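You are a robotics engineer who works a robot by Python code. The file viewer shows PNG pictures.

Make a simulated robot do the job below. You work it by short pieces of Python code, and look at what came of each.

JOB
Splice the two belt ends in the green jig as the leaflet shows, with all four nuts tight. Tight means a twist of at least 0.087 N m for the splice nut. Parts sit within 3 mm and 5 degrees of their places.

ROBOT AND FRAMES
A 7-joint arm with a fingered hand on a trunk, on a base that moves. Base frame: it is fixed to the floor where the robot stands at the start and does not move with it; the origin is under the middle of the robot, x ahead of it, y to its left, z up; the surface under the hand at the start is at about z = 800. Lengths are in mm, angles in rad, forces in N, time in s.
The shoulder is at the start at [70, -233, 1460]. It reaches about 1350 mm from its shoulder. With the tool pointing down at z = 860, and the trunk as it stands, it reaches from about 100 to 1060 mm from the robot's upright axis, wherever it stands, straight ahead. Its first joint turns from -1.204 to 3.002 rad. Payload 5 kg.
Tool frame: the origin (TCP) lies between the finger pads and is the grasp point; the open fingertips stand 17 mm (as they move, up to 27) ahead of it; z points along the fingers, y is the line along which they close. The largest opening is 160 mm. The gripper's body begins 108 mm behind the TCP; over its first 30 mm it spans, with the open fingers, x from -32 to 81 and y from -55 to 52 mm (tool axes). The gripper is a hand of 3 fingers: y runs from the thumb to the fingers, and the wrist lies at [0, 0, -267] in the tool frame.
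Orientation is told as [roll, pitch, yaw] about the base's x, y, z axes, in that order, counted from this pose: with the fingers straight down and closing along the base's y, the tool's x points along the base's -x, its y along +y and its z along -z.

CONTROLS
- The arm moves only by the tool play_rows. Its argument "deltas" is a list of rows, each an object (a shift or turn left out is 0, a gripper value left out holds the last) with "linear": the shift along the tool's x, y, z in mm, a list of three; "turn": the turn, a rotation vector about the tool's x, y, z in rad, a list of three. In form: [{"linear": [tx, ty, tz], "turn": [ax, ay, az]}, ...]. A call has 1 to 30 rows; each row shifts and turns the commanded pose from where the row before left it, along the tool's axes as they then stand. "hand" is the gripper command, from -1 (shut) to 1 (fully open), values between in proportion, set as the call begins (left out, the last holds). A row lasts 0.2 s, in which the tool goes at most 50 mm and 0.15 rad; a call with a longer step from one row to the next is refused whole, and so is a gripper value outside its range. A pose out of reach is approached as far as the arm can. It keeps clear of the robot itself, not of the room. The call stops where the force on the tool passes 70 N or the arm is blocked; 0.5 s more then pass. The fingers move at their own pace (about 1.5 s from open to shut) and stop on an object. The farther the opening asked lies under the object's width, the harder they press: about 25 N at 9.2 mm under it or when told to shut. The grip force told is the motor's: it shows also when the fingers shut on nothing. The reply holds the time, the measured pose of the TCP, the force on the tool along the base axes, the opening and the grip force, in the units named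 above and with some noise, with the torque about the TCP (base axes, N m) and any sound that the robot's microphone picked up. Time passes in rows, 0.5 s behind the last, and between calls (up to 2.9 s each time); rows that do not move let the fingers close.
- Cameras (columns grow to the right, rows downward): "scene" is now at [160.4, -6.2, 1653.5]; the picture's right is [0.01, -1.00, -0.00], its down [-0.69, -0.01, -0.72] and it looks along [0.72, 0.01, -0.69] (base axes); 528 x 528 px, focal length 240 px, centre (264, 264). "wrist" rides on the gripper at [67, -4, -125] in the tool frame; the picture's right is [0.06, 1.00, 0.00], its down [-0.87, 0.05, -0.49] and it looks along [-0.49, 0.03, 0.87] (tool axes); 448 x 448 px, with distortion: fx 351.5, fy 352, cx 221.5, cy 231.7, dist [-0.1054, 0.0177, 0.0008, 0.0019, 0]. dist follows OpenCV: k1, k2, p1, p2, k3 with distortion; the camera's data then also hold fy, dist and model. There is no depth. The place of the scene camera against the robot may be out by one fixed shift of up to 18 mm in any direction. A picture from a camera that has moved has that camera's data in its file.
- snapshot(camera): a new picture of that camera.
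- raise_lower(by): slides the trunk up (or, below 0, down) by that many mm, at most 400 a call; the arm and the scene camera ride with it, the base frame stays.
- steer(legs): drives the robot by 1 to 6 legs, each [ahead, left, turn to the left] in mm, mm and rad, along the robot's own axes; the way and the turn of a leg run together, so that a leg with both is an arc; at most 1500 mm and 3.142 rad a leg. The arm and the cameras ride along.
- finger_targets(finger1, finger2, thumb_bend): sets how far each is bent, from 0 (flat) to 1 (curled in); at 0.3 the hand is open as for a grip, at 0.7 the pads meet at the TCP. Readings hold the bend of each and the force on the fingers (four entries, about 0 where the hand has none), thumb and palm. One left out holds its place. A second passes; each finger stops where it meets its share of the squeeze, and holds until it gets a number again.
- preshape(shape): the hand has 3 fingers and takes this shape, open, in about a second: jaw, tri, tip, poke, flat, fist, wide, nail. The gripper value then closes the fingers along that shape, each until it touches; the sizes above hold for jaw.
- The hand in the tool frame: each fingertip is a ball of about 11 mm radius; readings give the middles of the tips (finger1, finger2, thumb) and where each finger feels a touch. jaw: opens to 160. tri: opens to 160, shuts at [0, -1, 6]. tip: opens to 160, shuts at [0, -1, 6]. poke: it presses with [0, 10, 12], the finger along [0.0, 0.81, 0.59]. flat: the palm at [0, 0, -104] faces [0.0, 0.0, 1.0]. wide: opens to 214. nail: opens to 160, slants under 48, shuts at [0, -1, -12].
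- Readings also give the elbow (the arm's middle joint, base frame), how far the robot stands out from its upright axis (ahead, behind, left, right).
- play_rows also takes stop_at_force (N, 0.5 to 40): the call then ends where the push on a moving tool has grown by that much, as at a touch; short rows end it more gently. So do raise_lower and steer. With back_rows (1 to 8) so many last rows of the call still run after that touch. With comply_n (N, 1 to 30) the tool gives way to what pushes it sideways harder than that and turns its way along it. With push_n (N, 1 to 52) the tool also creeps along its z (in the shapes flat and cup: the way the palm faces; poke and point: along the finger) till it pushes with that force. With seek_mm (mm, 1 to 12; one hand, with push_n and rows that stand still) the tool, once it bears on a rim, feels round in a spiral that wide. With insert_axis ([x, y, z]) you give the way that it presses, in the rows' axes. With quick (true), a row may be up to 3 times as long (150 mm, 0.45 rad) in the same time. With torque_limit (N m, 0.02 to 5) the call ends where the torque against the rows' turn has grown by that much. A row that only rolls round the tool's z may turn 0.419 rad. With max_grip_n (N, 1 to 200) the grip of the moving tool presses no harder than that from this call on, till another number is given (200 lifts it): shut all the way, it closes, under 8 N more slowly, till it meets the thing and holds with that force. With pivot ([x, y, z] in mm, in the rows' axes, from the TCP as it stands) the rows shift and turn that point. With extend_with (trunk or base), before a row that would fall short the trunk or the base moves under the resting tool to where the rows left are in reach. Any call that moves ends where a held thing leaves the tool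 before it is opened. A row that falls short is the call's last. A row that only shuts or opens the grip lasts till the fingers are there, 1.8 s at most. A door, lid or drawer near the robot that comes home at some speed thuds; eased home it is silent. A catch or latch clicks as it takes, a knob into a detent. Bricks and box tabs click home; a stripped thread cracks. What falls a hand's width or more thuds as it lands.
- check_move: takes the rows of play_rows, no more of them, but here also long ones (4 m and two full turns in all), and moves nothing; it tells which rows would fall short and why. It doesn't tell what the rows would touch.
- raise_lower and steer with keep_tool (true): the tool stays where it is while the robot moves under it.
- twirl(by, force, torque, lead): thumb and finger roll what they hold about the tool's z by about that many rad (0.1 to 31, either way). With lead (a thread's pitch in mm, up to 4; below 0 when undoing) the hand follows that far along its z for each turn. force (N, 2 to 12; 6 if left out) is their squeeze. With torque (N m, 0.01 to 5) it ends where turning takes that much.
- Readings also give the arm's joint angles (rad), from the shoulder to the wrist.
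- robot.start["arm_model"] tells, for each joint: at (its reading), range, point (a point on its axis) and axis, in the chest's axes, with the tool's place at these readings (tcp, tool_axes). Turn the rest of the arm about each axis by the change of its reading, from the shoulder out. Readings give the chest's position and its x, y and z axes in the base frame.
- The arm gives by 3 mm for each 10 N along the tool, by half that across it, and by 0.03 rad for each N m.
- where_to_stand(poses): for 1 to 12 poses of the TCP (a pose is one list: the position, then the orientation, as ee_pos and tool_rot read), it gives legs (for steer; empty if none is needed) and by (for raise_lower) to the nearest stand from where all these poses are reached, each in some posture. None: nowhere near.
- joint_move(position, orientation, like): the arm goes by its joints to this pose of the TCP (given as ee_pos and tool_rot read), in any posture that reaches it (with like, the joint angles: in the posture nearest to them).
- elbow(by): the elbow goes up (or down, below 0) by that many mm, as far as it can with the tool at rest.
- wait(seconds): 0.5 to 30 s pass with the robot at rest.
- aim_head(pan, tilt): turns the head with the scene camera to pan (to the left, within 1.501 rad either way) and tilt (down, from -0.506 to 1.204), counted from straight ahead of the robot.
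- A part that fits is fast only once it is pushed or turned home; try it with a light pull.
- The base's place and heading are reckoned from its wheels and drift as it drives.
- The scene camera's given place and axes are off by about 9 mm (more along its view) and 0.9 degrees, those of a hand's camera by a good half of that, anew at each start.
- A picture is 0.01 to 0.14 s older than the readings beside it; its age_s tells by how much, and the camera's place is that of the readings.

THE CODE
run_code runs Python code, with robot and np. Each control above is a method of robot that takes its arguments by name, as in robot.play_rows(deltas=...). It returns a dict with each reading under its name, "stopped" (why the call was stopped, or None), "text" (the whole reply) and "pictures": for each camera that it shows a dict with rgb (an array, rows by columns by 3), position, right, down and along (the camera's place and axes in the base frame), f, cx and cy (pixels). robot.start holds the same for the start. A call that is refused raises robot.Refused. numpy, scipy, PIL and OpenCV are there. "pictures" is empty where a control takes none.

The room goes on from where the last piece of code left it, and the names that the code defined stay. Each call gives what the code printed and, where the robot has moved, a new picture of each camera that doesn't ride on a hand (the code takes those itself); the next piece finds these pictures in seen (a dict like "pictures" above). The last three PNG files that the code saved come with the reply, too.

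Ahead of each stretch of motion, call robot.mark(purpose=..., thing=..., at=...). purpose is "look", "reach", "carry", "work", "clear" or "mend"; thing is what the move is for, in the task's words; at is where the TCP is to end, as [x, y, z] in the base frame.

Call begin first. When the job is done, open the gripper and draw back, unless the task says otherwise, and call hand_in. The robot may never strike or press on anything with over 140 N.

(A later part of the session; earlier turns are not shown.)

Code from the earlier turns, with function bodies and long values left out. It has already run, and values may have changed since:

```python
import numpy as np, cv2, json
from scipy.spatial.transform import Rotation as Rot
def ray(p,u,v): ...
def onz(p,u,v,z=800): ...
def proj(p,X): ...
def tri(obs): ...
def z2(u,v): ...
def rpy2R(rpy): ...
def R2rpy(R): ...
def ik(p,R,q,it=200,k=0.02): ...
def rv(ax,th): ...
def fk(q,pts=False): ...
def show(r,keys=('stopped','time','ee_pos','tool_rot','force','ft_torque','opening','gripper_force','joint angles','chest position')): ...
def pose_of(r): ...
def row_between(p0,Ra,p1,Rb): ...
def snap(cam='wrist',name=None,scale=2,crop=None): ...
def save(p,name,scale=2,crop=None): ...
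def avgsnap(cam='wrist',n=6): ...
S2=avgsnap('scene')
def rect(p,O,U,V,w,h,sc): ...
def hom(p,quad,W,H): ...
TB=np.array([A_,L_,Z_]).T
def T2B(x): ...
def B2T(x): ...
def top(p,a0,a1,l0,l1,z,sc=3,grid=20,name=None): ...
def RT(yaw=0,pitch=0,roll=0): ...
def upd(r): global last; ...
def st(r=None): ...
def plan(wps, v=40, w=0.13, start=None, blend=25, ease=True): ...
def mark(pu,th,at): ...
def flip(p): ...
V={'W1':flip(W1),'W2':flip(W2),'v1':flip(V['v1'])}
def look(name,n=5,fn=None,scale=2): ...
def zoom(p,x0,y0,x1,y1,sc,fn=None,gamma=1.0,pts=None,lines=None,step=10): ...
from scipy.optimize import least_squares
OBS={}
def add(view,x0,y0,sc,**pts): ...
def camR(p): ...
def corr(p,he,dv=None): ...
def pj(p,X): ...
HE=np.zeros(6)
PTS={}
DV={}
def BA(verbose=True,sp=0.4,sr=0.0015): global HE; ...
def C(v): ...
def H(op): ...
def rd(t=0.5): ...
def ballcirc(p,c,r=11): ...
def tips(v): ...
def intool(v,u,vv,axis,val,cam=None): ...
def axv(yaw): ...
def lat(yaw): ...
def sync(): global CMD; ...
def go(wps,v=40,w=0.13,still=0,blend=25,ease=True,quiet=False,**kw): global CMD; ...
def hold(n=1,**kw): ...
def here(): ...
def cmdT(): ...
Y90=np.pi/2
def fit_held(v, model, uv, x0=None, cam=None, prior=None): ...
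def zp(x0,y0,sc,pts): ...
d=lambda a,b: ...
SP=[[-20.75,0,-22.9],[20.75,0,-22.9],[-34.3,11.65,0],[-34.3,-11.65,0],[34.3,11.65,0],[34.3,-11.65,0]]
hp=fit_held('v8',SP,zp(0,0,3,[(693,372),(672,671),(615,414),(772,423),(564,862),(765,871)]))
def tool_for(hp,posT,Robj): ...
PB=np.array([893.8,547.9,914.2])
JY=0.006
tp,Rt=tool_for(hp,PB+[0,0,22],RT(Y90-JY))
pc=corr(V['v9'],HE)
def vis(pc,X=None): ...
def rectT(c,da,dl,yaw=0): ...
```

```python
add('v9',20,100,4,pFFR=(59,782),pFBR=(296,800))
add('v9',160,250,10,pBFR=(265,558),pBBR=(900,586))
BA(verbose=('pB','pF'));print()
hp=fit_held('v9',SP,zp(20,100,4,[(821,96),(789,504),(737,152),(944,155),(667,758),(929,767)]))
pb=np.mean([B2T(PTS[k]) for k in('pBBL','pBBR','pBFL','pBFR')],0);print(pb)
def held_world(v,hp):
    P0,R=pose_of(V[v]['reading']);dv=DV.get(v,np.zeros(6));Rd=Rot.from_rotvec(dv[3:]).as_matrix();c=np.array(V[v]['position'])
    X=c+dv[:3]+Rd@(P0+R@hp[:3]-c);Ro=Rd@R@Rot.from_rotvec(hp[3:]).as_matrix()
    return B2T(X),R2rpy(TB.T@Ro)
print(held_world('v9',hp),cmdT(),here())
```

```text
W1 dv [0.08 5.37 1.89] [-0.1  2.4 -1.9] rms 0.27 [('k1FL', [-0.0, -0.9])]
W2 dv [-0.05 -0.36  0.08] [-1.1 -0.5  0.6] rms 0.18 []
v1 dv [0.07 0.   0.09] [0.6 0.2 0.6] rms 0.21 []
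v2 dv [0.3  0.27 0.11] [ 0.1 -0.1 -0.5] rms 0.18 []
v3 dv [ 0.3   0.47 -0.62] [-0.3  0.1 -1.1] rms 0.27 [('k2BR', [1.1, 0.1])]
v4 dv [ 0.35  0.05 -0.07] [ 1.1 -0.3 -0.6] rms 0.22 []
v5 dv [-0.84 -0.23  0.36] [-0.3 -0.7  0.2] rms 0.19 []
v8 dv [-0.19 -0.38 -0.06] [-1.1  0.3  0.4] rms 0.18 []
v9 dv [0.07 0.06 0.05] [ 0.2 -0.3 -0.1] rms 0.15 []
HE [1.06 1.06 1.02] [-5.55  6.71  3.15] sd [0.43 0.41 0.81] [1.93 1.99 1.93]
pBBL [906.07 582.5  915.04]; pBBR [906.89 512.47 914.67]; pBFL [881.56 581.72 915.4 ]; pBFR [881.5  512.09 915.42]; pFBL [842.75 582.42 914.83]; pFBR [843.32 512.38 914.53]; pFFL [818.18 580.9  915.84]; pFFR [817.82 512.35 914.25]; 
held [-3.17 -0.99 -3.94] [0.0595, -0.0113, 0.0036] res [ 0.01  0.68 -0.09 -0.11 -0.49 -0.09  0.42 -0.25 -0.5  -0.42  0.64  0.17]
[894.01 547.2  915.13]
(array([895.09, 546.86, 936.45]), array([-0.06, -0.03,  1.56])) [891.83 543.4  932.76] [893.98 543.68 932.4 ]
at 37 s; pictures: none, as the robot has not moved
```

```python
Rt=RT(Y90-JY,0.005,0.028)
r=go(([892.5,544.1,917],Rt),v=6,still=1)
look('v10');pc=corr(V['v10'],HE)
zoom(V['v10'],20,100,340,350,4,'a.png',0.7,pts=vis(pc),step=20);
```

```text
t 38.6 stop None | T [893.74 543.48 916.3 ] rpy [0.026, -0.001, 1.564] | F [-0.15 -0.16 -0.5 ] M [ 0.02 -0.    0.01] | open 14.4 grip 6.3 | q [ 1.51  0.25 -2.07  1.73 -1.07 -0.11 -0.1 ] | chest z 1536.9
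    finger forces: [2.6, 2.8, 0.1, 0.0, 5.4, 0.1]
    fingertips: [[15.0, 17.2, -10.8], [-15.6, 16.5, -10.8], [-0.4, -21.5, -12.6]]
    touch: [[15.0, 10.1, -0.8], [-15.2, 10.3, -1.3], [0.1, -14.4, -2.4]]
    joints allow a turn about the tool's z of: [3.142, -3.142]
at 39 s; pictures: scene, a.png
```

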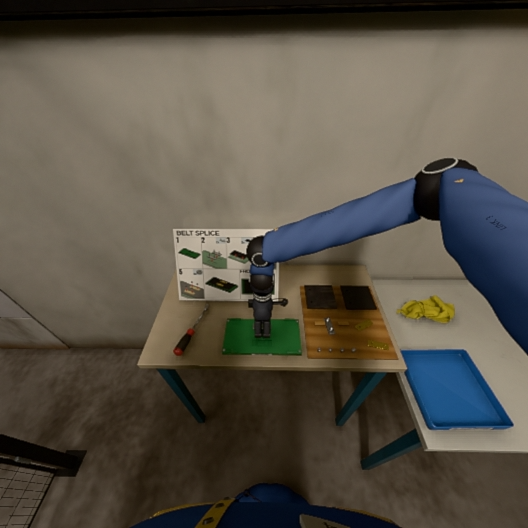

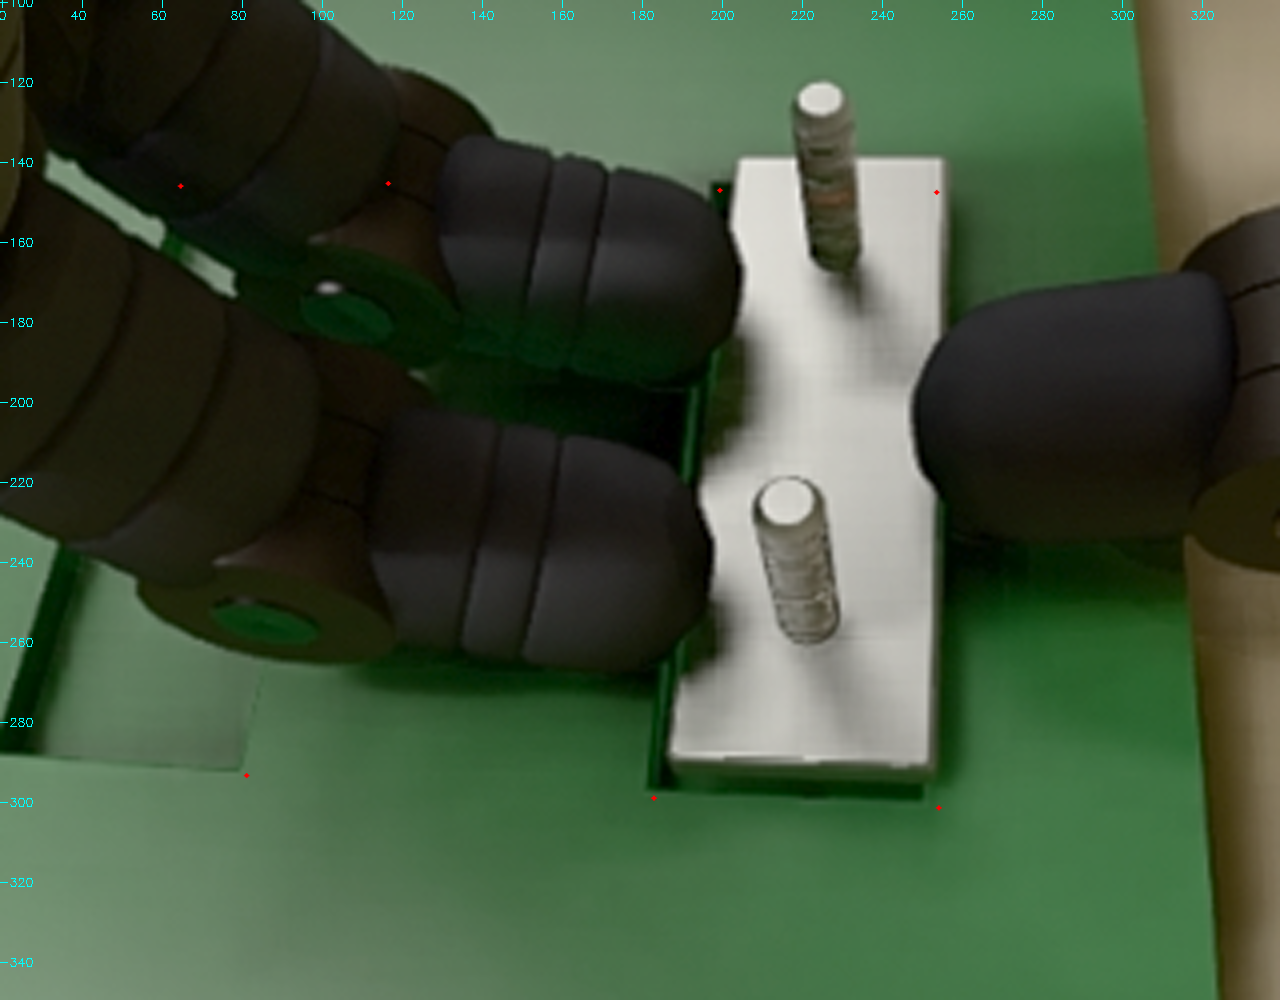

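```python
add('v10',20,100,4,pBFR=(646,790),pBBR=(926,800),pBFL=(710,181),pFBR=(241,771))
BA(verbose=('pB',));print()
hp=fit_held('v10',SP,zp(20,100,4,[(820,98),(788,501),(738,158),(946,158),(668,757),(933,767)]))
pb=np.mean([B2T(PTS[k]) for k in('pBBL','pBBR','pBFL','pBFR')],0);hw=held_world('v10',hp);print(pb,hw)
dd=np.clip((pb-hw[0])[:2],-2,2);print(dd)
c=cmdT()+[dd[0],dd[1],0]
r=go([(c+[0,0,-0.3],Rt),(c+[0,0,-7],Rt)],v=1.2,blend=0.3,ease=False,stop_at_force=3)
look('v11');zoom(V['v11'],20,100,340,350,4,'a.png',0.7,step=20);
```

```text
W1 dv [0.68 4.58 1.93] [ 0.8  2.9 -1.8] rms 0.27 [('k1FL', [-0.0, -0.9])]
W2 dv [-0.12 -0.44  0.12] [-0.6 -0.1  0.6] rms 0.18 []
v1 dv [ 0.04 -0.06  0.16] [0.2 0.2 0.8] rms 0.22 []
v10 dv [ 0.38 -0.27  0.08] [-1.1 -0.2 -1.4] rms 0.21 []
v2 dv [0.23 0.31 0.13] [-0.  -0.1 -0.3] rms 0.19 []
v3 dv [ 0.33  0.49 -0.65] [-0.4  0.1 -0.9] rms 0.27 [('k2BR', [1.1, 0.1])]
v4 dv [ 0.35  0.08 -0.1 ] [ 1.1 -0.3 -0.4] rms 0.22 []
v5 dv [-0.86 -0.19  0.33] [-0.2 -0.6  0.4] rms 0.19 []
v8 dv [-0.28 -0.29 -0.05] [-0.3  0.2  0.8] rms 0.21 []
v9 dv [-0.25  0.29 -0.14] [0.4 0.3 0.2] rms 0.12 []
HE [1.17 1.02 1.33] [-6.2   4.93  2.01] sd [0.42 0.4  0.8 ] [1.9  1.9  1.82]
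pBBL [905.38 582.96 914.72]; pBBR [906.25 512.79 914.5 ]; pBFL [880.77 582.53 915.07]; pBFR [881.03 512.5  914.92]; 
held [-5.49 -0.95 -3.21] [0.0688, 0.003, 0.0027] res [ 0.03  0.57 -0.07 -0.22 -0.24 -0.25  0.23 -0.13 -0.23 -0.    0.3   0.01]
[893.36 547.69 914.8 ] (array([895.31, 548.56, 919.49]), array([-0.04,  0.  ,  1.56]))
[-1.95 -0.86]
t 40.4 stop stopped in row 6: the force on the tool changed by as much as was asked; the commanded pose now lies on the row's line, as far along as the tool got | T [891.81 543.5  914.6 ] rpy [0.024, -0.001, 1.564] | F [-1.16 -0.33  0.6 ] M [ 0.   -0.04  0.03] | open 14.3 grip 6.1 | q [ 1.51  0.25 -2.07  1.73 -1.07 -0.12 -0.1 ] | chest z 1536.9
    finger forces: [3.1, 2.8, 0.0, 0.0, 7.1, 0.1]
    fingertips: [[15.1, 14.9, -11.6], [-15.3, 16.4, -10.5], [-0.4, -21.5, -12.6]]
    touch: [[12.6, 9.2, -1.8], [-17.2, 8.7, -1.7], [0.2, -17.8, -2.1]]
    joints allow a turn about the tool's z of: [3.142, -3.142]
    stopped in row 6: the force on the tool changed by as much as was asked; the commanded pose now lies on the row's line, as far along as the tool got
at 40 s; pictures: scene, a.png
```

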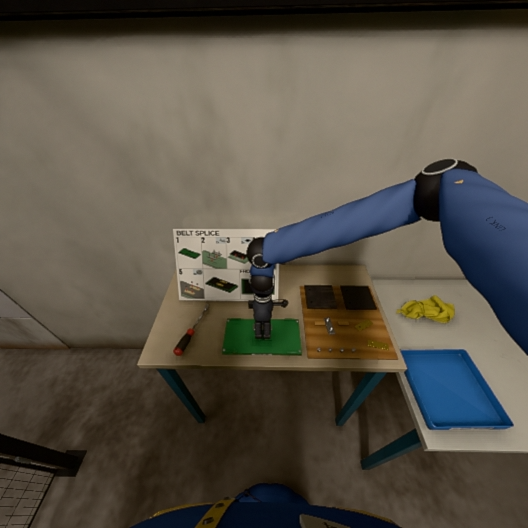

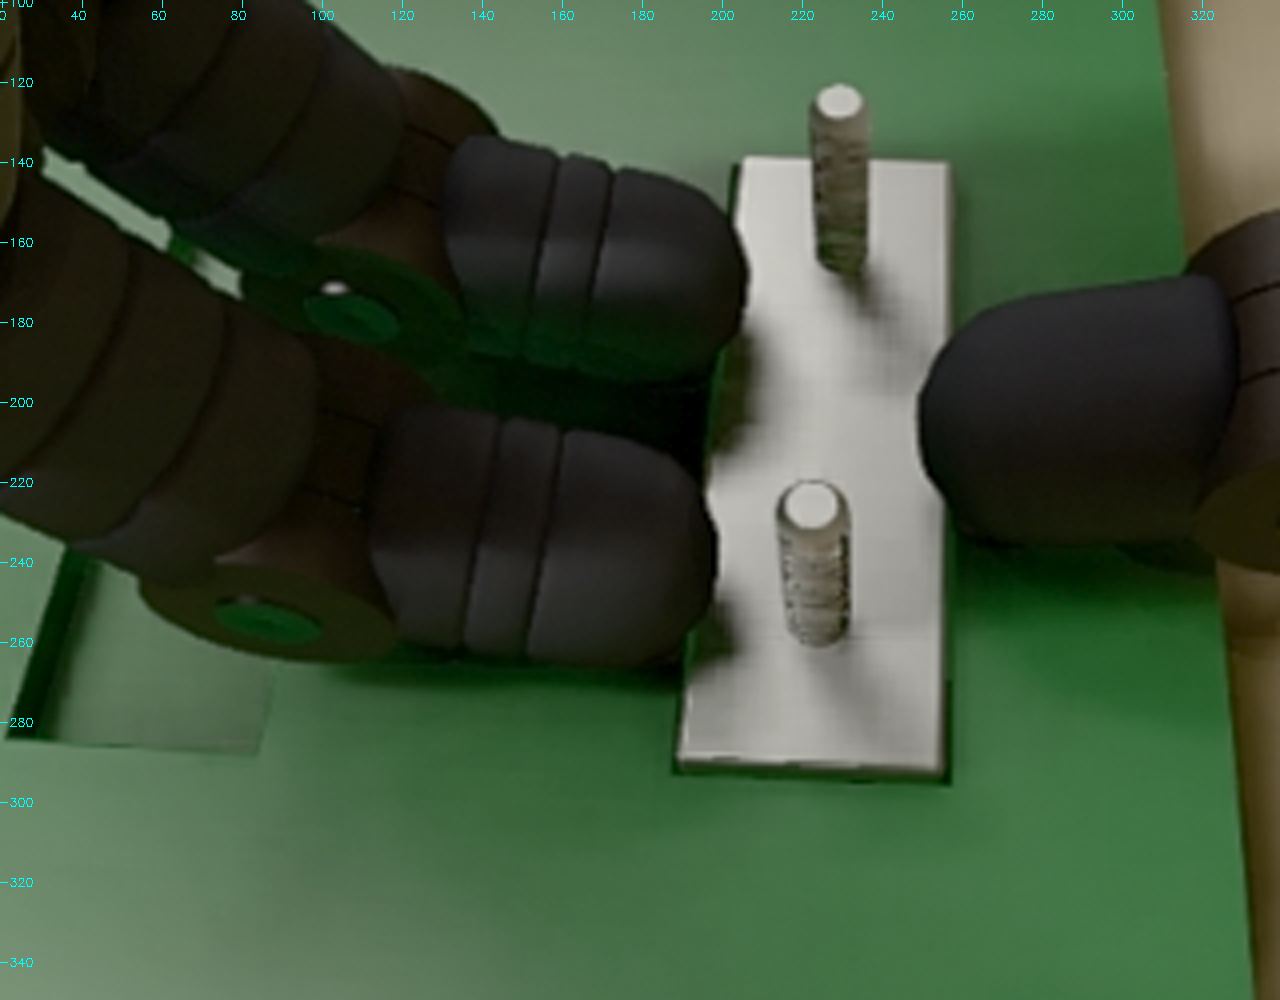

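```python
mark('clear','stud plate',[892,543,960])
r=hold(2,hand=H(34))
look('v12');zoom(V['v12'],20,100,340,350,4,'a.png',0.7,step=20);
```

```text
t 42.3 stop None | T [891.94 543.44 914.6 ] rpy [0.024, -0.001, 1.564] | F [0.5  0.08 1.5 ] M [ 0.04 -0.01 -0.01] | open 35.5 grip 0.0 | q [ 1.51  0.25 -2.07  1.73 -1.07 -0.12 -0.1 ] | chest z 1536.9
    mean force: [-0.13, 0.0, 1.09]
    finger forces: [0.0, 0.1, 0.1, 0.0, 0.8, 0.0]
    fingertips: [[15.1, 26.9, -11.9], [-15.6, 27.0, -12.3], [-0.4, -31.3, -13.3]]
    touch: [-, -, [0.1, -30.1, -0.5]]
    joints allow a turn about the tool's z of: [3.142, -3.142]
at 42 s; pictures: scene, a.png
```

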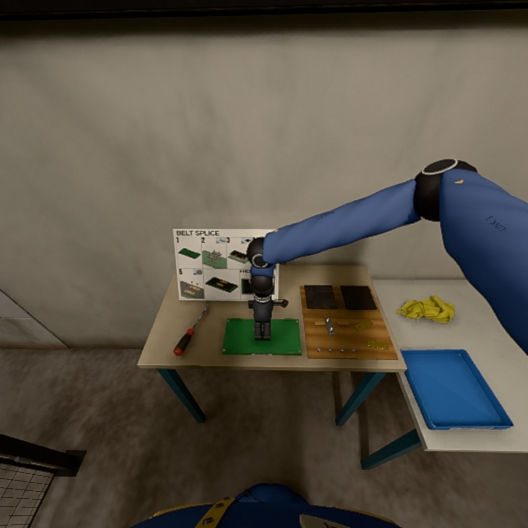

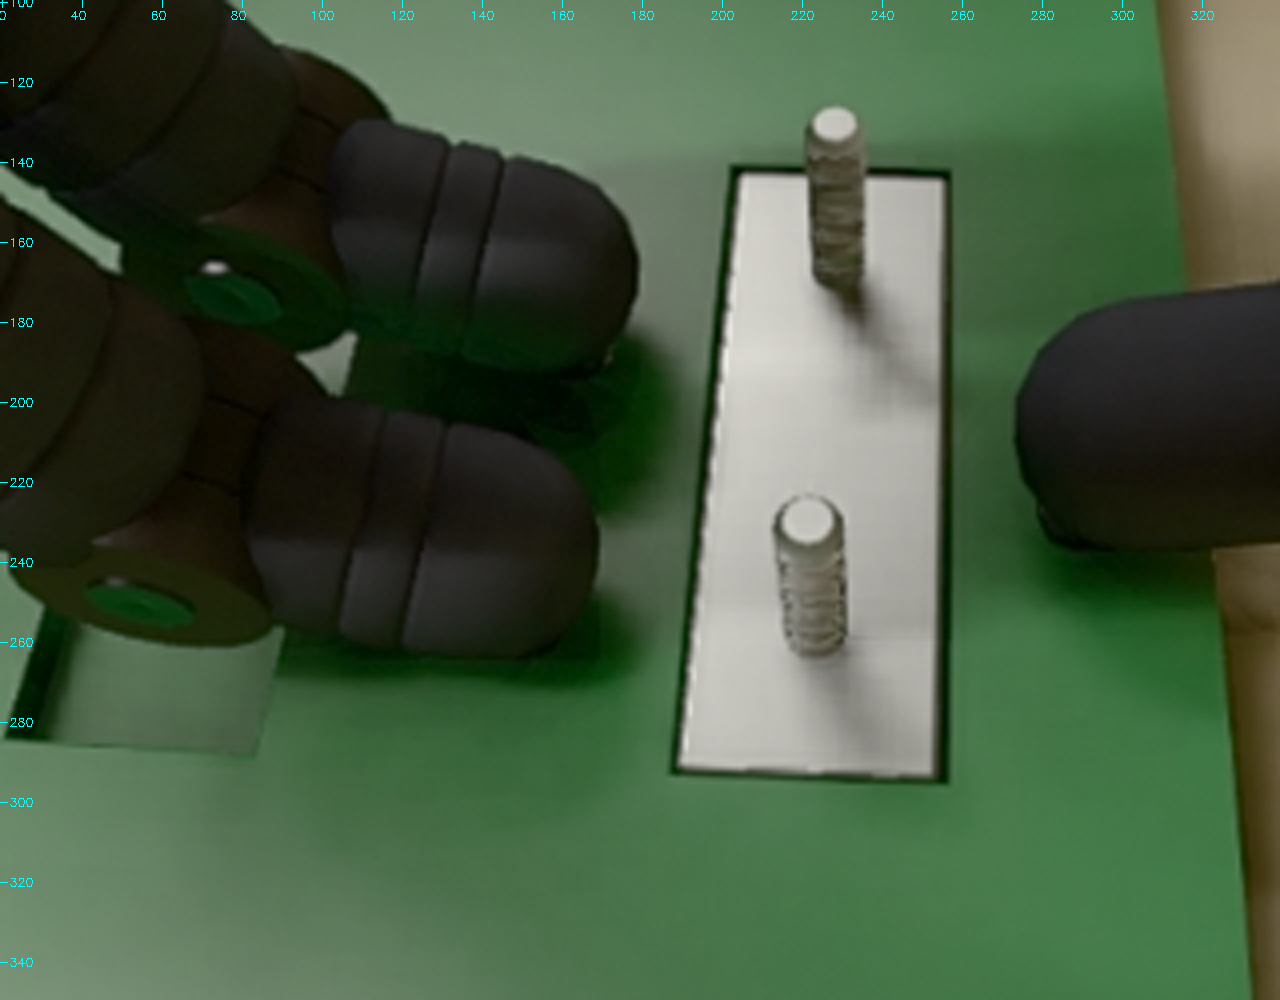

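```python
add('v12',20,100,4,pBFR=(669,774),pBBR=(949,784),pBFL=(729,165),pBBL=(952,170),pFBR=(255,756),pFFR=(4,740),SBL=(834,123),SBR=(806,518))
y1=0.138;c1=np.array([908.4,294.6,0])
t1=c1+33.5*lat(y1)
mark('reach','stud plate',t1+[0,0,915])
p=cmdT()
r=go([([p[0],p[1],962],RT(Y90)),([895,450,975],RT(0.9)),(t1+[0,0,968],RT(y1)),(t1+[0,0,948],RT(y1))],v=35,w=0.14,blend=15,still=1)
look('v13');pc=corr(V['v13'],HE)
zoom(V['v13'],0,0,448,448,3,'a.png',0.6,pts=vis(pc),step=20);
```

```text
t 45.5 stop None | T [902.79 329.23 948.  ] rpy [-0.006, 0.01, 0.138] | F [-0.61 -0.66  0.3 ] M [0.01 0.05 0.01] | open 34.5 grip 0.2 | q [ 1.49  0.65 -1.97  1.88 -1.17 -0.19  1.07] | chest z 1537.4
    finger forces: [0.0, 0.0, 0.0, 0.0, 0.1, 0.0]
    fingertips: [[15.1, 26.9, -11.9], [-15.6, 27.0, -12.3], [0.4, -29.5, -12.8]]
    joints allow a turn about the tool's z of: [1.92, -4.189]
at 46 s; pictures: scene, a.png
```

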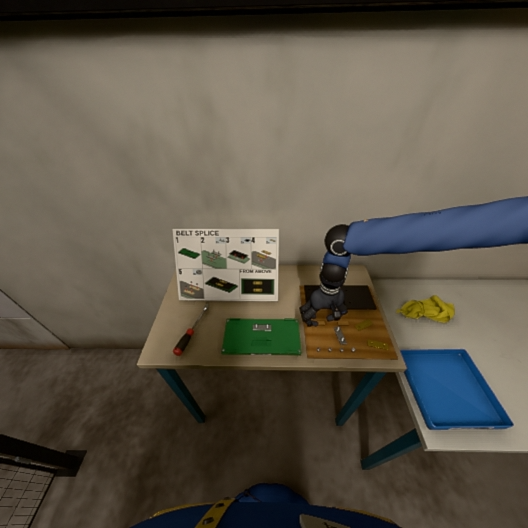

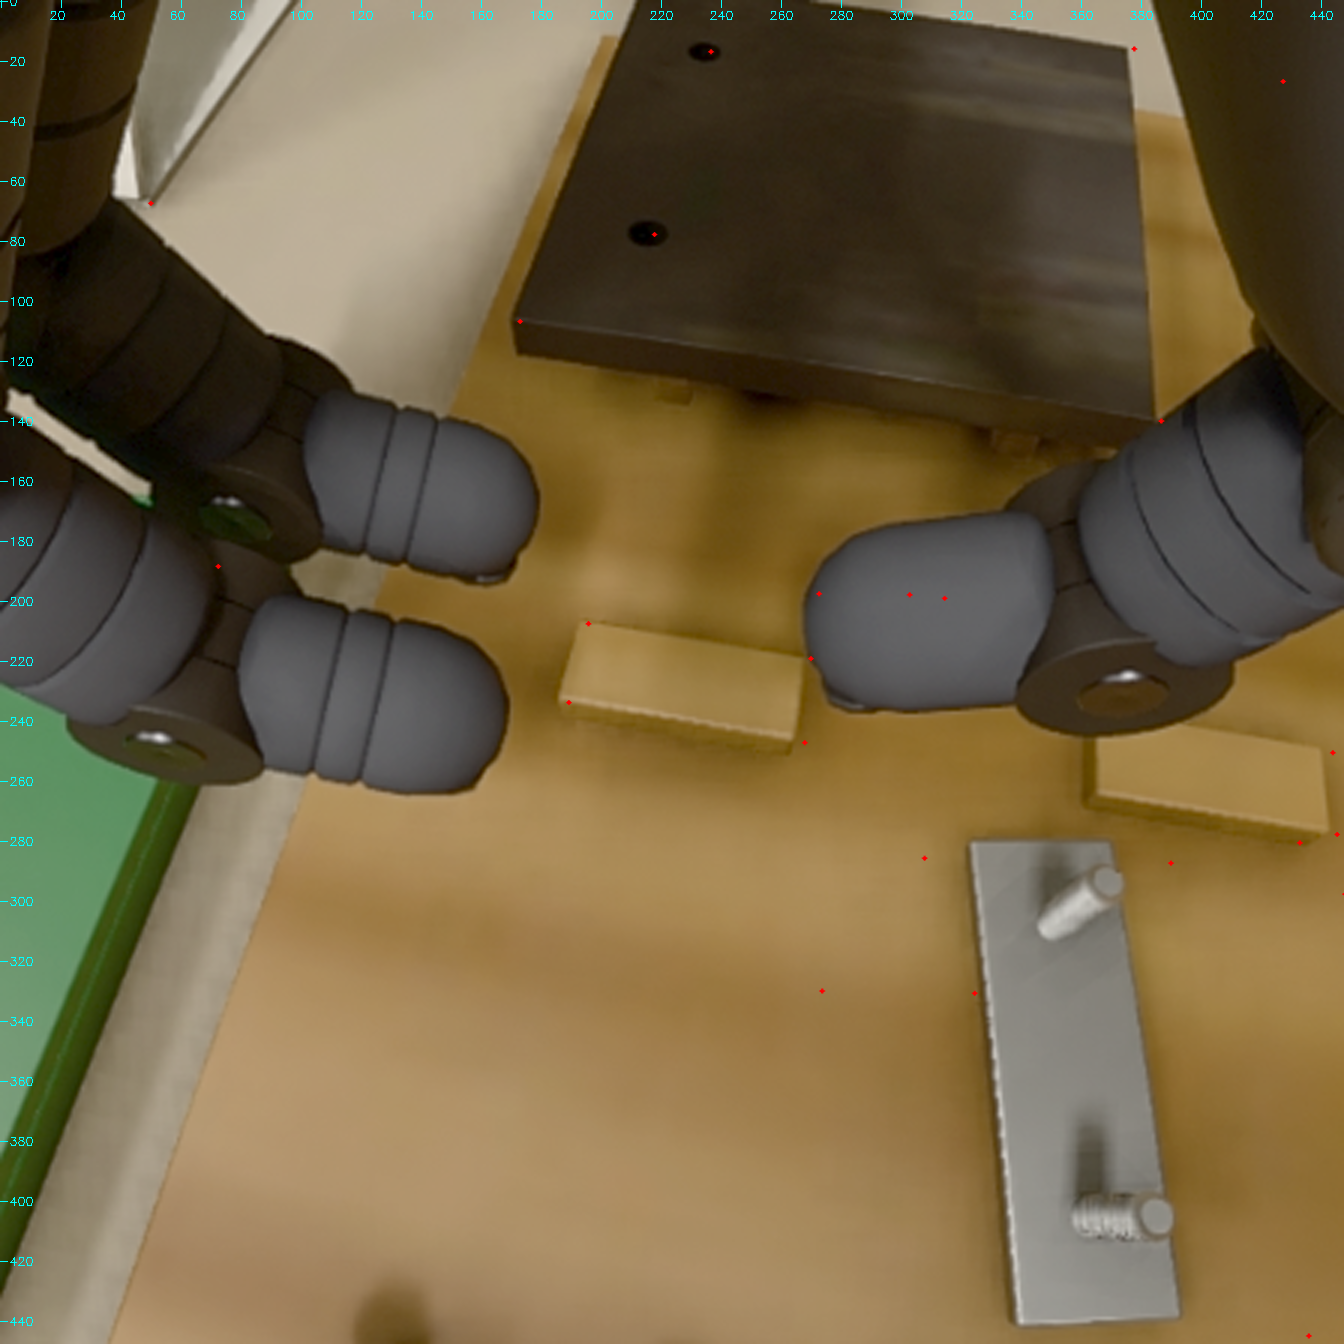

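```python
add('v13',0,0,3,b1h1=(704,51),b1h2=(648,233),b1FL=(513,319),b1FR=(1155,418),b1BR=(1127,48),k1FL=(559,699),k1BL=(580,620),k2FR=(1329,832),k2BR=(1323,749))
for k in [('v1','k1FR'),('v2','k1FR'),('W2','k1FR')]: OBS.pop(k,None)
BA(verbose=('b1','k'));print()
def fit_world(v,model,uv,x0,prior):
    p=C(v) if v in DV else corr(V[v],HE);model=np.array(model,float);uv=np.array(uv,float);x0=np.array(x0,float)
    def f(x):
        X=model@RT(x[5],x[4],x[3]).T+T2B(x[:3]);return np.r_[(pj(p,X)-uv).ravel()/0.3,(x-x0)/np.array(prior)]
    so=least_squares(f,x0);print('world',so.x[:3],np.round(so.x[3:],4).tolist(),'res',so.fun[:2*len(uv)]*0.3);return so.x
w=fit_world('v13',SP,zp(0,0,3,[(1107,882),(1157,1217),(969,840),(1112,840),(1016,1325),(1180,1318)]),[868,270,910,0,0,0.14],[50,50,3,.02,.02,1])
S3=avgsnap('scene');save(S3,'a.png',6,(160,270,400,375));save(S2,'b.png',6,(160,270,400,375))
```

```text
W1 dv [0.47 4.11 1.93] [ 1.   3.3 -2. ] rms 0.28 [('k1FL', [-0.1, -1.0])]
W2 dv [-0.16 -0.38  0.13] [-0.3  0.2  0.4] rms 0.19 []
v1 dv [0.02 0.01 0.26] [0.6 0.2 0.9] rms 0.21 []
v10 dv [ 0.43 -0.36  0.29] [-0.8 -0.2 -1.3] rms 0.17 []
v12 dv [-0.08  0.13 -0.2 ] [-0.3  0.4 -0. ] rms 0.22 []
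v13 dv [-0.15 -0.79 -0.04] [-1.3 -0.4 -0.5] rms 0.11 []
v2 dv [0.32 0.5  0.19] [ 0.3  0.1 -0.2] rms 0.2 []
v3 dv [ 0.41  0.61 -0.67] [-0.2  0.1 -0.9] rms 0.27 [('k2BR', [1.1, 0.0])]
v4 dv [ 0.43  0.2  -0.15] [ 1.3 -0.2 -0.4] rms 0.22 []
v5 dv [-0.77 -0.05  0.26] [-0.1 -0.5  0.4] rms 0.19 []
v8 dv [-0.16 -0.29  0.  ] [-0.1 -0.2  0.6] rms 0.25 []
v9 dv [-0.25  0.3  -0.21] [0.4 0.  0.7] rms 0.24 []
HE [1.38 1.02 1.65] [-5.78  4.52  1.83] sd [0.39 0.39 0.77] [1.84 1.8  1.75]
b1BL [1094.44  373.77  930.53]; b1BR [1095.33  255.92  930.29]; b1FL [975.97 373.19 929.98]; b1FR [976.1  255.75 930.85]; b1h1 [1067.48  353.95  930.57]; b1h2 [1003.16  353.48  930.86]; k1BL [925.71 349.27 912.28]; k1BR [926.78 310.37 911.83]; k1FL [910.21 348.93 912.59]; k2BR [925.97 220.23 912.95]; k2FR [911.14 220.39 912.73]; 
world [868.23 261.79 910.42] [0.0054, -0.0044, 0.1802] res [ 0.21  0.28 -0.25 -0.16  0.25 -0.25 -0.45 -0.03 -0.12  0.03  0.34  0.1 ]
at 46 s; pictures: a.png, b.png
```

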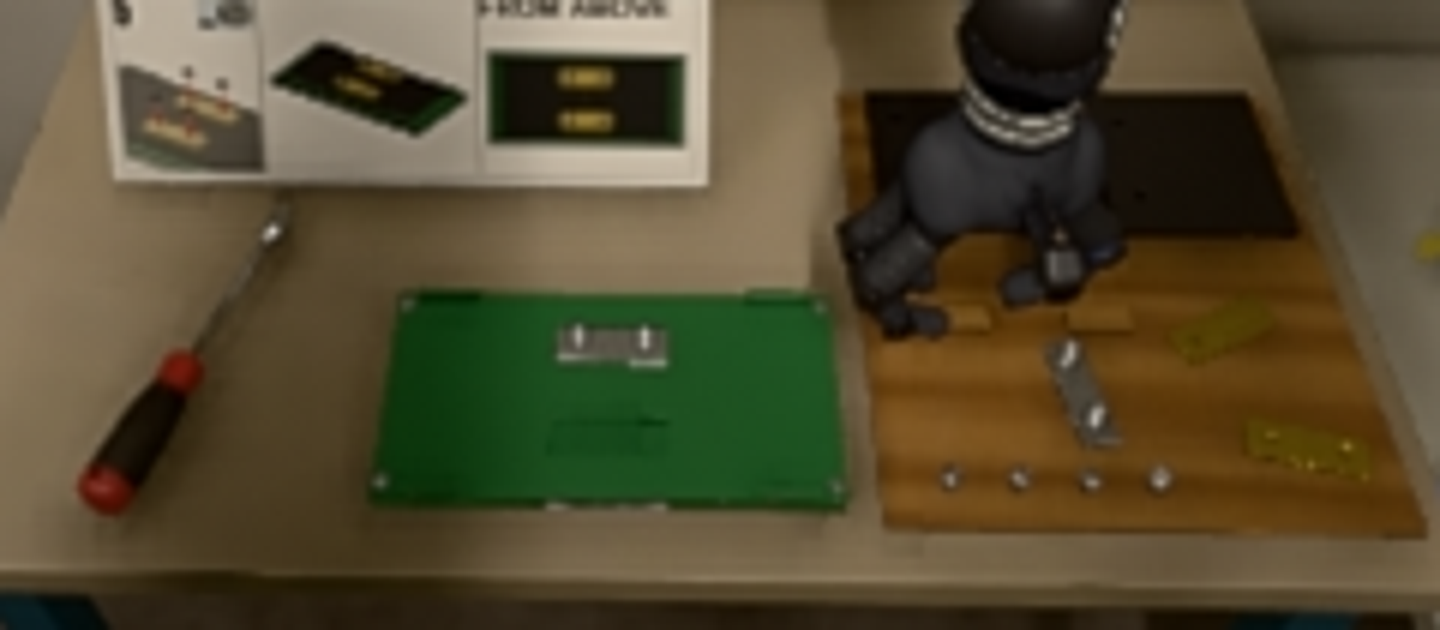

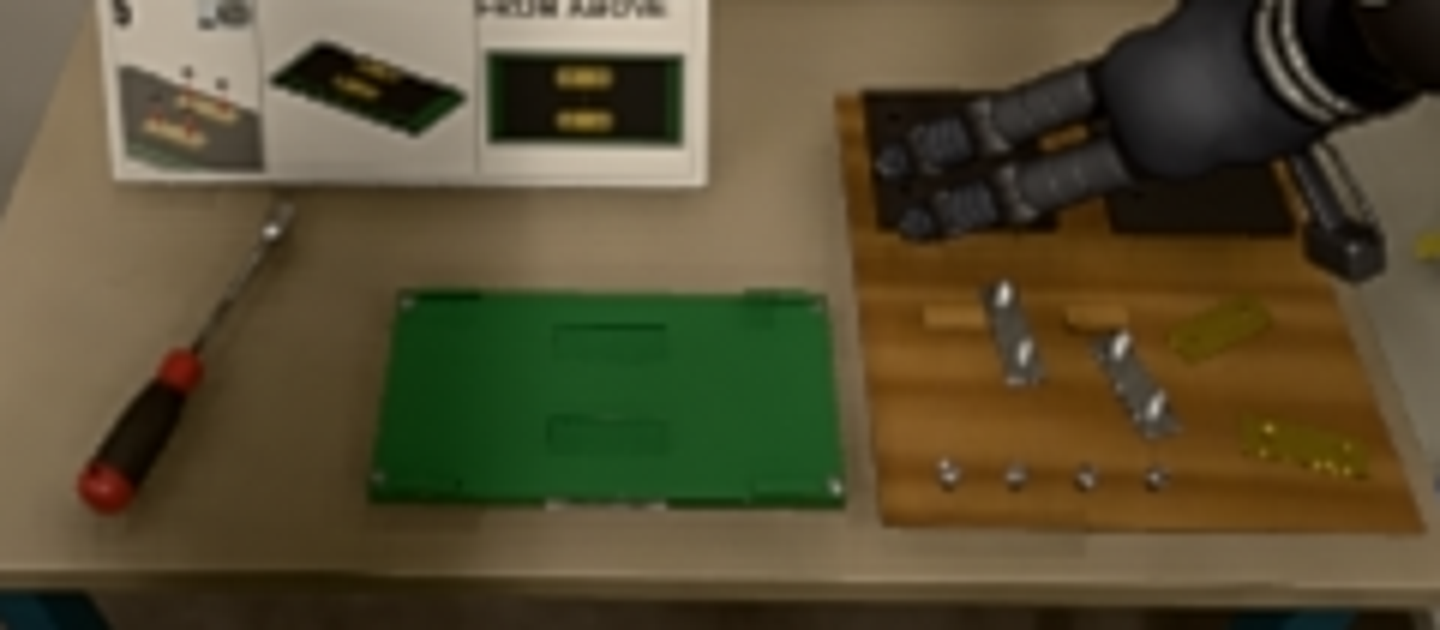

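```python
y1=0.180;c1=np.array([868.2,261.8,0]);g1=c1+1.2*lat(y1)+[0.3,0,0]
mark('reach','stud plate',g1+[0,0,906])
Rg=RT(y1,0,0.01)
r=go([(g1+[0,0,947],Rg),(g1+[0,0,912],Rg)],v=20,blend=6,still=1)
look('v14');zoom(V['v14'],0,60,448,360,3,'a.png',0.6,step=20);
```

```text
t 47.3 stop None | T [866.88 263.68 913.5 ] rpy [0.008, 0.006, 0.178] | F [ 0.55 -0.33 -0.2 ] M [-0.01 -0.01  0.  ] | open 34.5 grip 0.1 | q [ 1.46  0.77 -2.02  1.92 -1.1  -0.25  0.93] | chest z 1537.5
    finger forces: [0.0, 0.0, 0.0, 0.1, 0.0, 0.1]
    fingertips: [[15.1, 26.9, -11.9], [-15.6, 27.0, -12.3], [0.4, -29.5, -12.8]]
    joints allow a turn about the tool's z of: [2.094, -4.014]
at 47 s; pictures: scene, a.png
```

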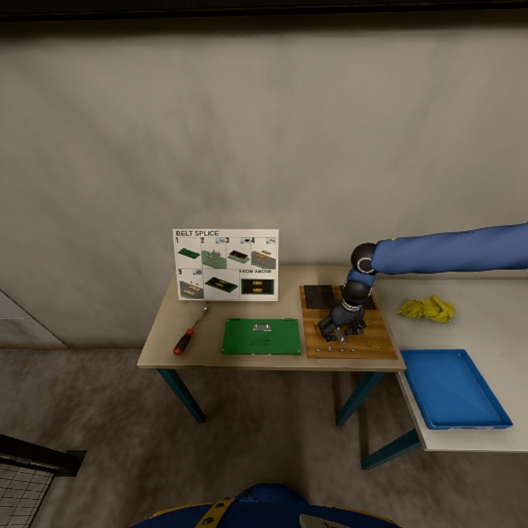

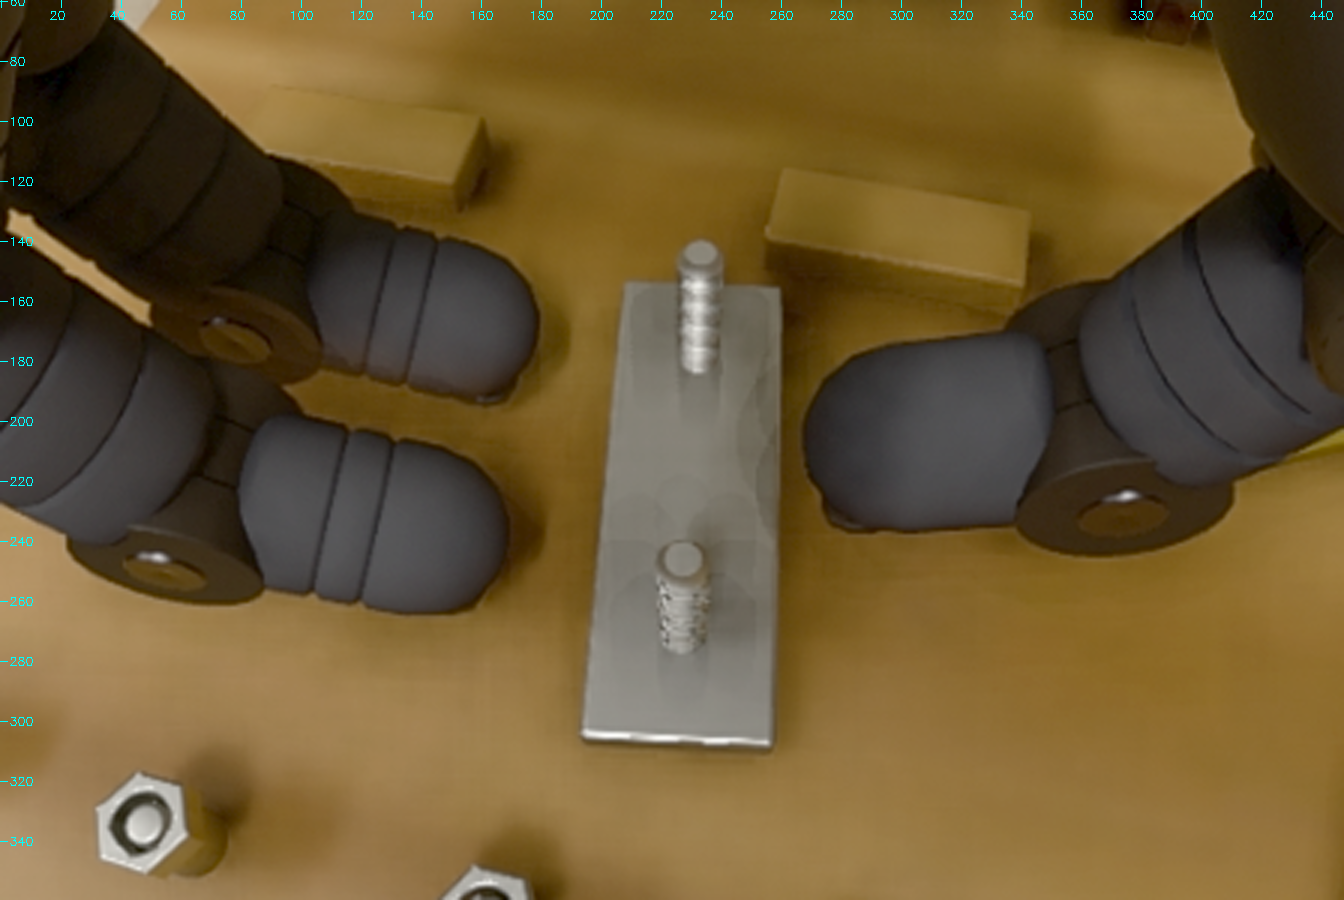

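```python
g1=g1+[0.5,-0.8,0]
r=go((g1+[0,0,901],Rg),v=2,ease=False,stop_at_force=3)
r=hold(1,hand=-1,max_grip_n=7,push_n=3)
mark('carry','stud plate',[829,547,915])
p=here()
r=go(([p[0],p[1],940],Rg),v=8)
look('v15',n=2);zoom(V['v15'],0,60,448,360,3,'a.png',0.6,step=20);
```

```text
t 49.2 stop stopped in row 6: the force on the tool changed by as much as was asked; the commanded pose now lies on the row's line, as far along as the tool got | T [866.85 261.21 905.1 ] rpy [0.007, 0.005, 0.176] | F [-0.09 -0.04  1.1 ] M [-0.03 -0.01  0.02] | open 34.4 grip 0.0 | q [ 1.44  0.77 -2.02  1.91 -1.09 -0.26  0.92] | chest z 1537.4
    finger forces: [0.0, 0.1, 0.0, 0.0, 1.1, 0.0]
    fingertips: [[15.1, 26.9, -11.9], [-15.6, 27.0, -12.3], [0.4, -29.5, -12.8]]
    touch: [-, -, [0.8, -29.6, -0.8]]
    joints allow a turn about the tool's z of: [2.094, -4.014]
    stopped in row 6: the force on the tool changed by as much as was asked; the commanded pose now lies on the row's line, as far along as the tool got
t 50.7 stop None | T [866.85 261.21 905.1 ] rpy [0.007, 0.005, 0.176] | F [-0.2  -1.46  2.4 ] M [ 0.01 -0.02 -0.01] | open 17.2 grip 4.9 | q [ 1.44  0.77 -2.02  1.91 -1.09 -0.26  0.92] | chest z 1537.5
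    finger forces: [2.5, 1.4, 0.0, 0.1, 4.6, 0.0]
    fingertips: [[15.3, 16.3, -12.1], [-15.6, 18.0, -11.4], [-0.7, -23.2, -13.1]]
    touch: [[15.0, 10.0, -5.8], [-15.5, 9.6, -6.3], [-0.3, -13.8, -6.2]]
    joints allow a turn about the tool's z of: [2.094, -4.014]
t 52.3 stop None | T [869.63 262.05 939.2 ] rpy [0.007, 0.005, 0.176] | F [-0.18 -0.39  0.  ] M [-0.01 -0.   -0.02] | open 14.1 grip 6.7 | q [ 1.48  0.79 -2.    1.95 -1.14 -0.23  0.95] | chest z 1537.5
    finger forces: [3.4, 3.0, 0.1, 0.0, 6.3, 0.0]
    fingertips: [[15.3, 16.7, -11.9], [-14.9, 17.3, -10.3], [0.3, -22.8, -12.2]]
    touch: [[13.8, 10.1, -2.7], [-16.7, 10.0, -2.2], [0.8, -13.9, -1.0]]
    joints allow a turn about the tool's z of: [2.094, -4.014]
at 52 s; pictures: scene, a.png
```

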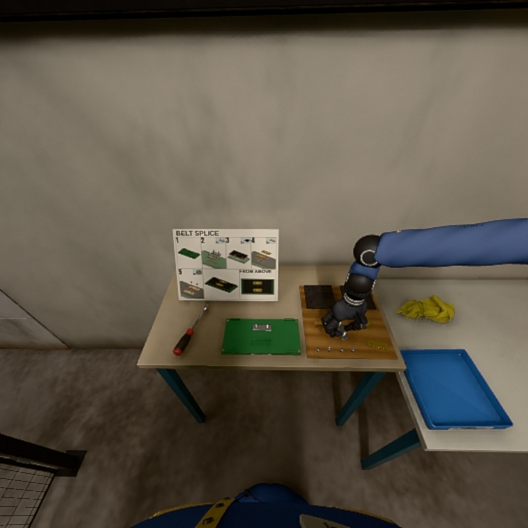

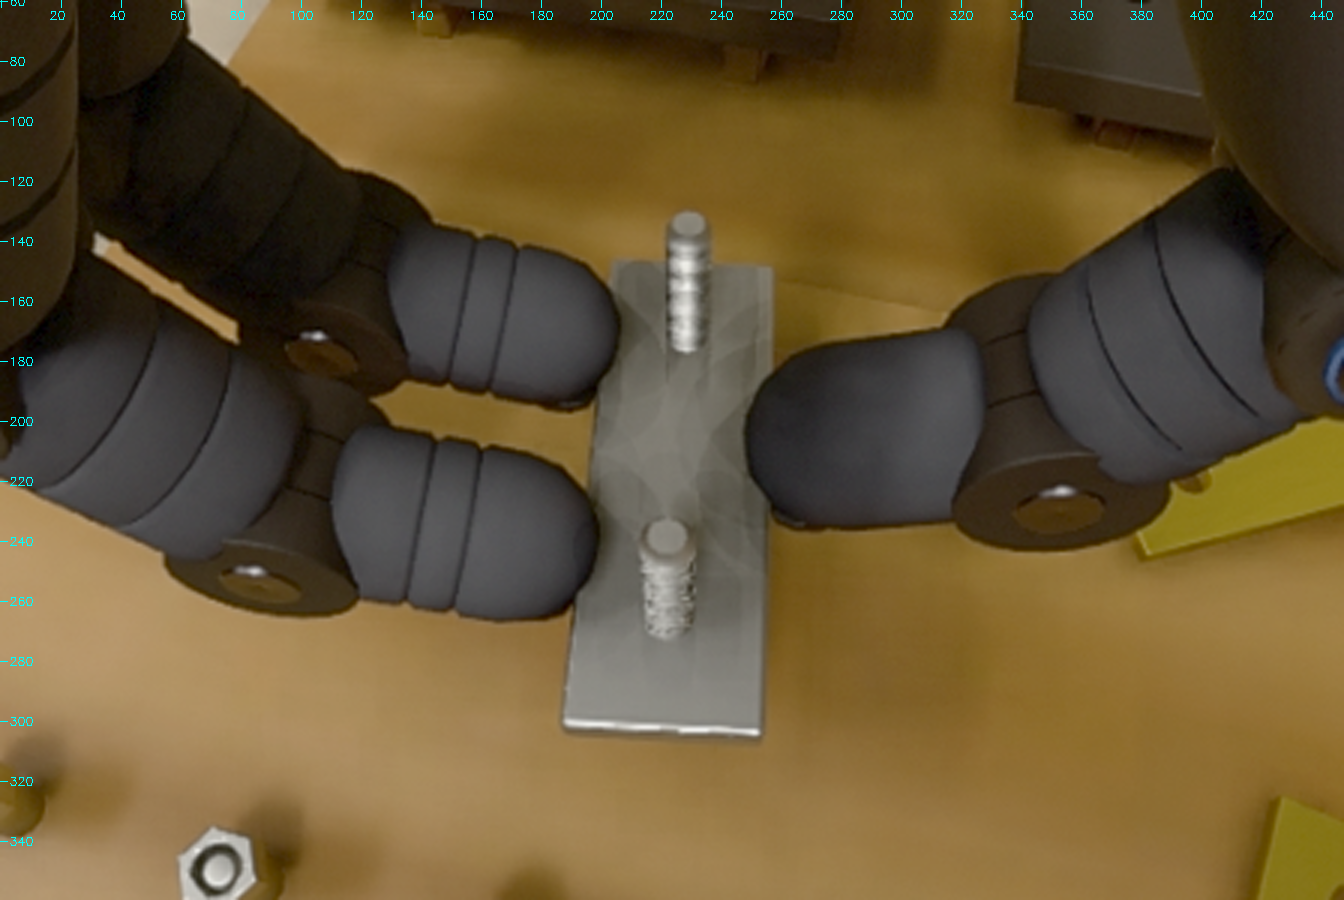

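```python
hp=fit_held('v15',SP,zp(0,60,3,[(688,223),(668,537),(613,260),(773,267),(563,724),(762,735)]))
print({k:B2T(PTS[k]) for k in('pFBL','pFBR','pFFL','pFFR')})
PF=np.mean([B2T(PTS[k]) for k in('pFBL','pFBR','pFFL','pFFR')],0)
Rt=RT(Y90-JY,0,0.0)
tp=B2T(T2B(PF)-Rt@hp[:3]);tp[2]=0;print(PF,tp)
r=go([([866,290,960],RT(0.35)),(tp+[0,-20,962],Rt),(tp+[-0.5,0,956],Rt),(tp+[-0.5,0,924],Rt)],v=30,w=0.12,blend=8,still=1)
look('v16',n=3);pc=corr(V['v16'],HE)
zoom(V['v16'],100,100,448,350,4,'a.png',0.7,pts=vis(pc),step=20);
```

```text
held [ 0.74 -1.51 -3.22] [0.0073, 0.0022, -0.0025] res [ 0.21  0.73 -0.2  -0.17  0.02 -0.23 -0.17 -0.27 -0.61 -0.08  0.75 -0.02]
{'pFBL': array([842.32, 583.22, 914.31]), 'pFBR': array([843.13, 512.6 , 914.28]), 'pFFL': array([817.72, 581.64, 915.34]), 'pFFR': array([817.75, 512.6 , 913.96])}
[830.23 547.52 914.47] [828.72 548.26   0.  ]
t 55.9 stop None | T [826.89 547.92 925.3 ] rpy [0.002, -0.003, 1.568] | F [ 0.2   1.46 -0.1 ] M [-0.    0.01  0.01] | open 14.0 grip 7.0 | q [ 1.49  0.26 -2.04  1.88 -1.12 -0.22  0.03] | chest z 1535.5
    finger forces: [3.4, 2.9, 0.1, 0.1, 6.2, 0.0]
    fingertips: [[15.3, 16.7, -11.9], [-14.9, 17.3, -10.3], [0.3, -22.8, -12.2]]
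    touch: [[14.2, 10.9, -1.9], [-16.5, 10.4, -2.3], [0.9, -14.3, -1.5]]
    joints allow a turn about the tool's z of: [2.967, -3.142]
at 56 s; pictures: scene, a.png
```

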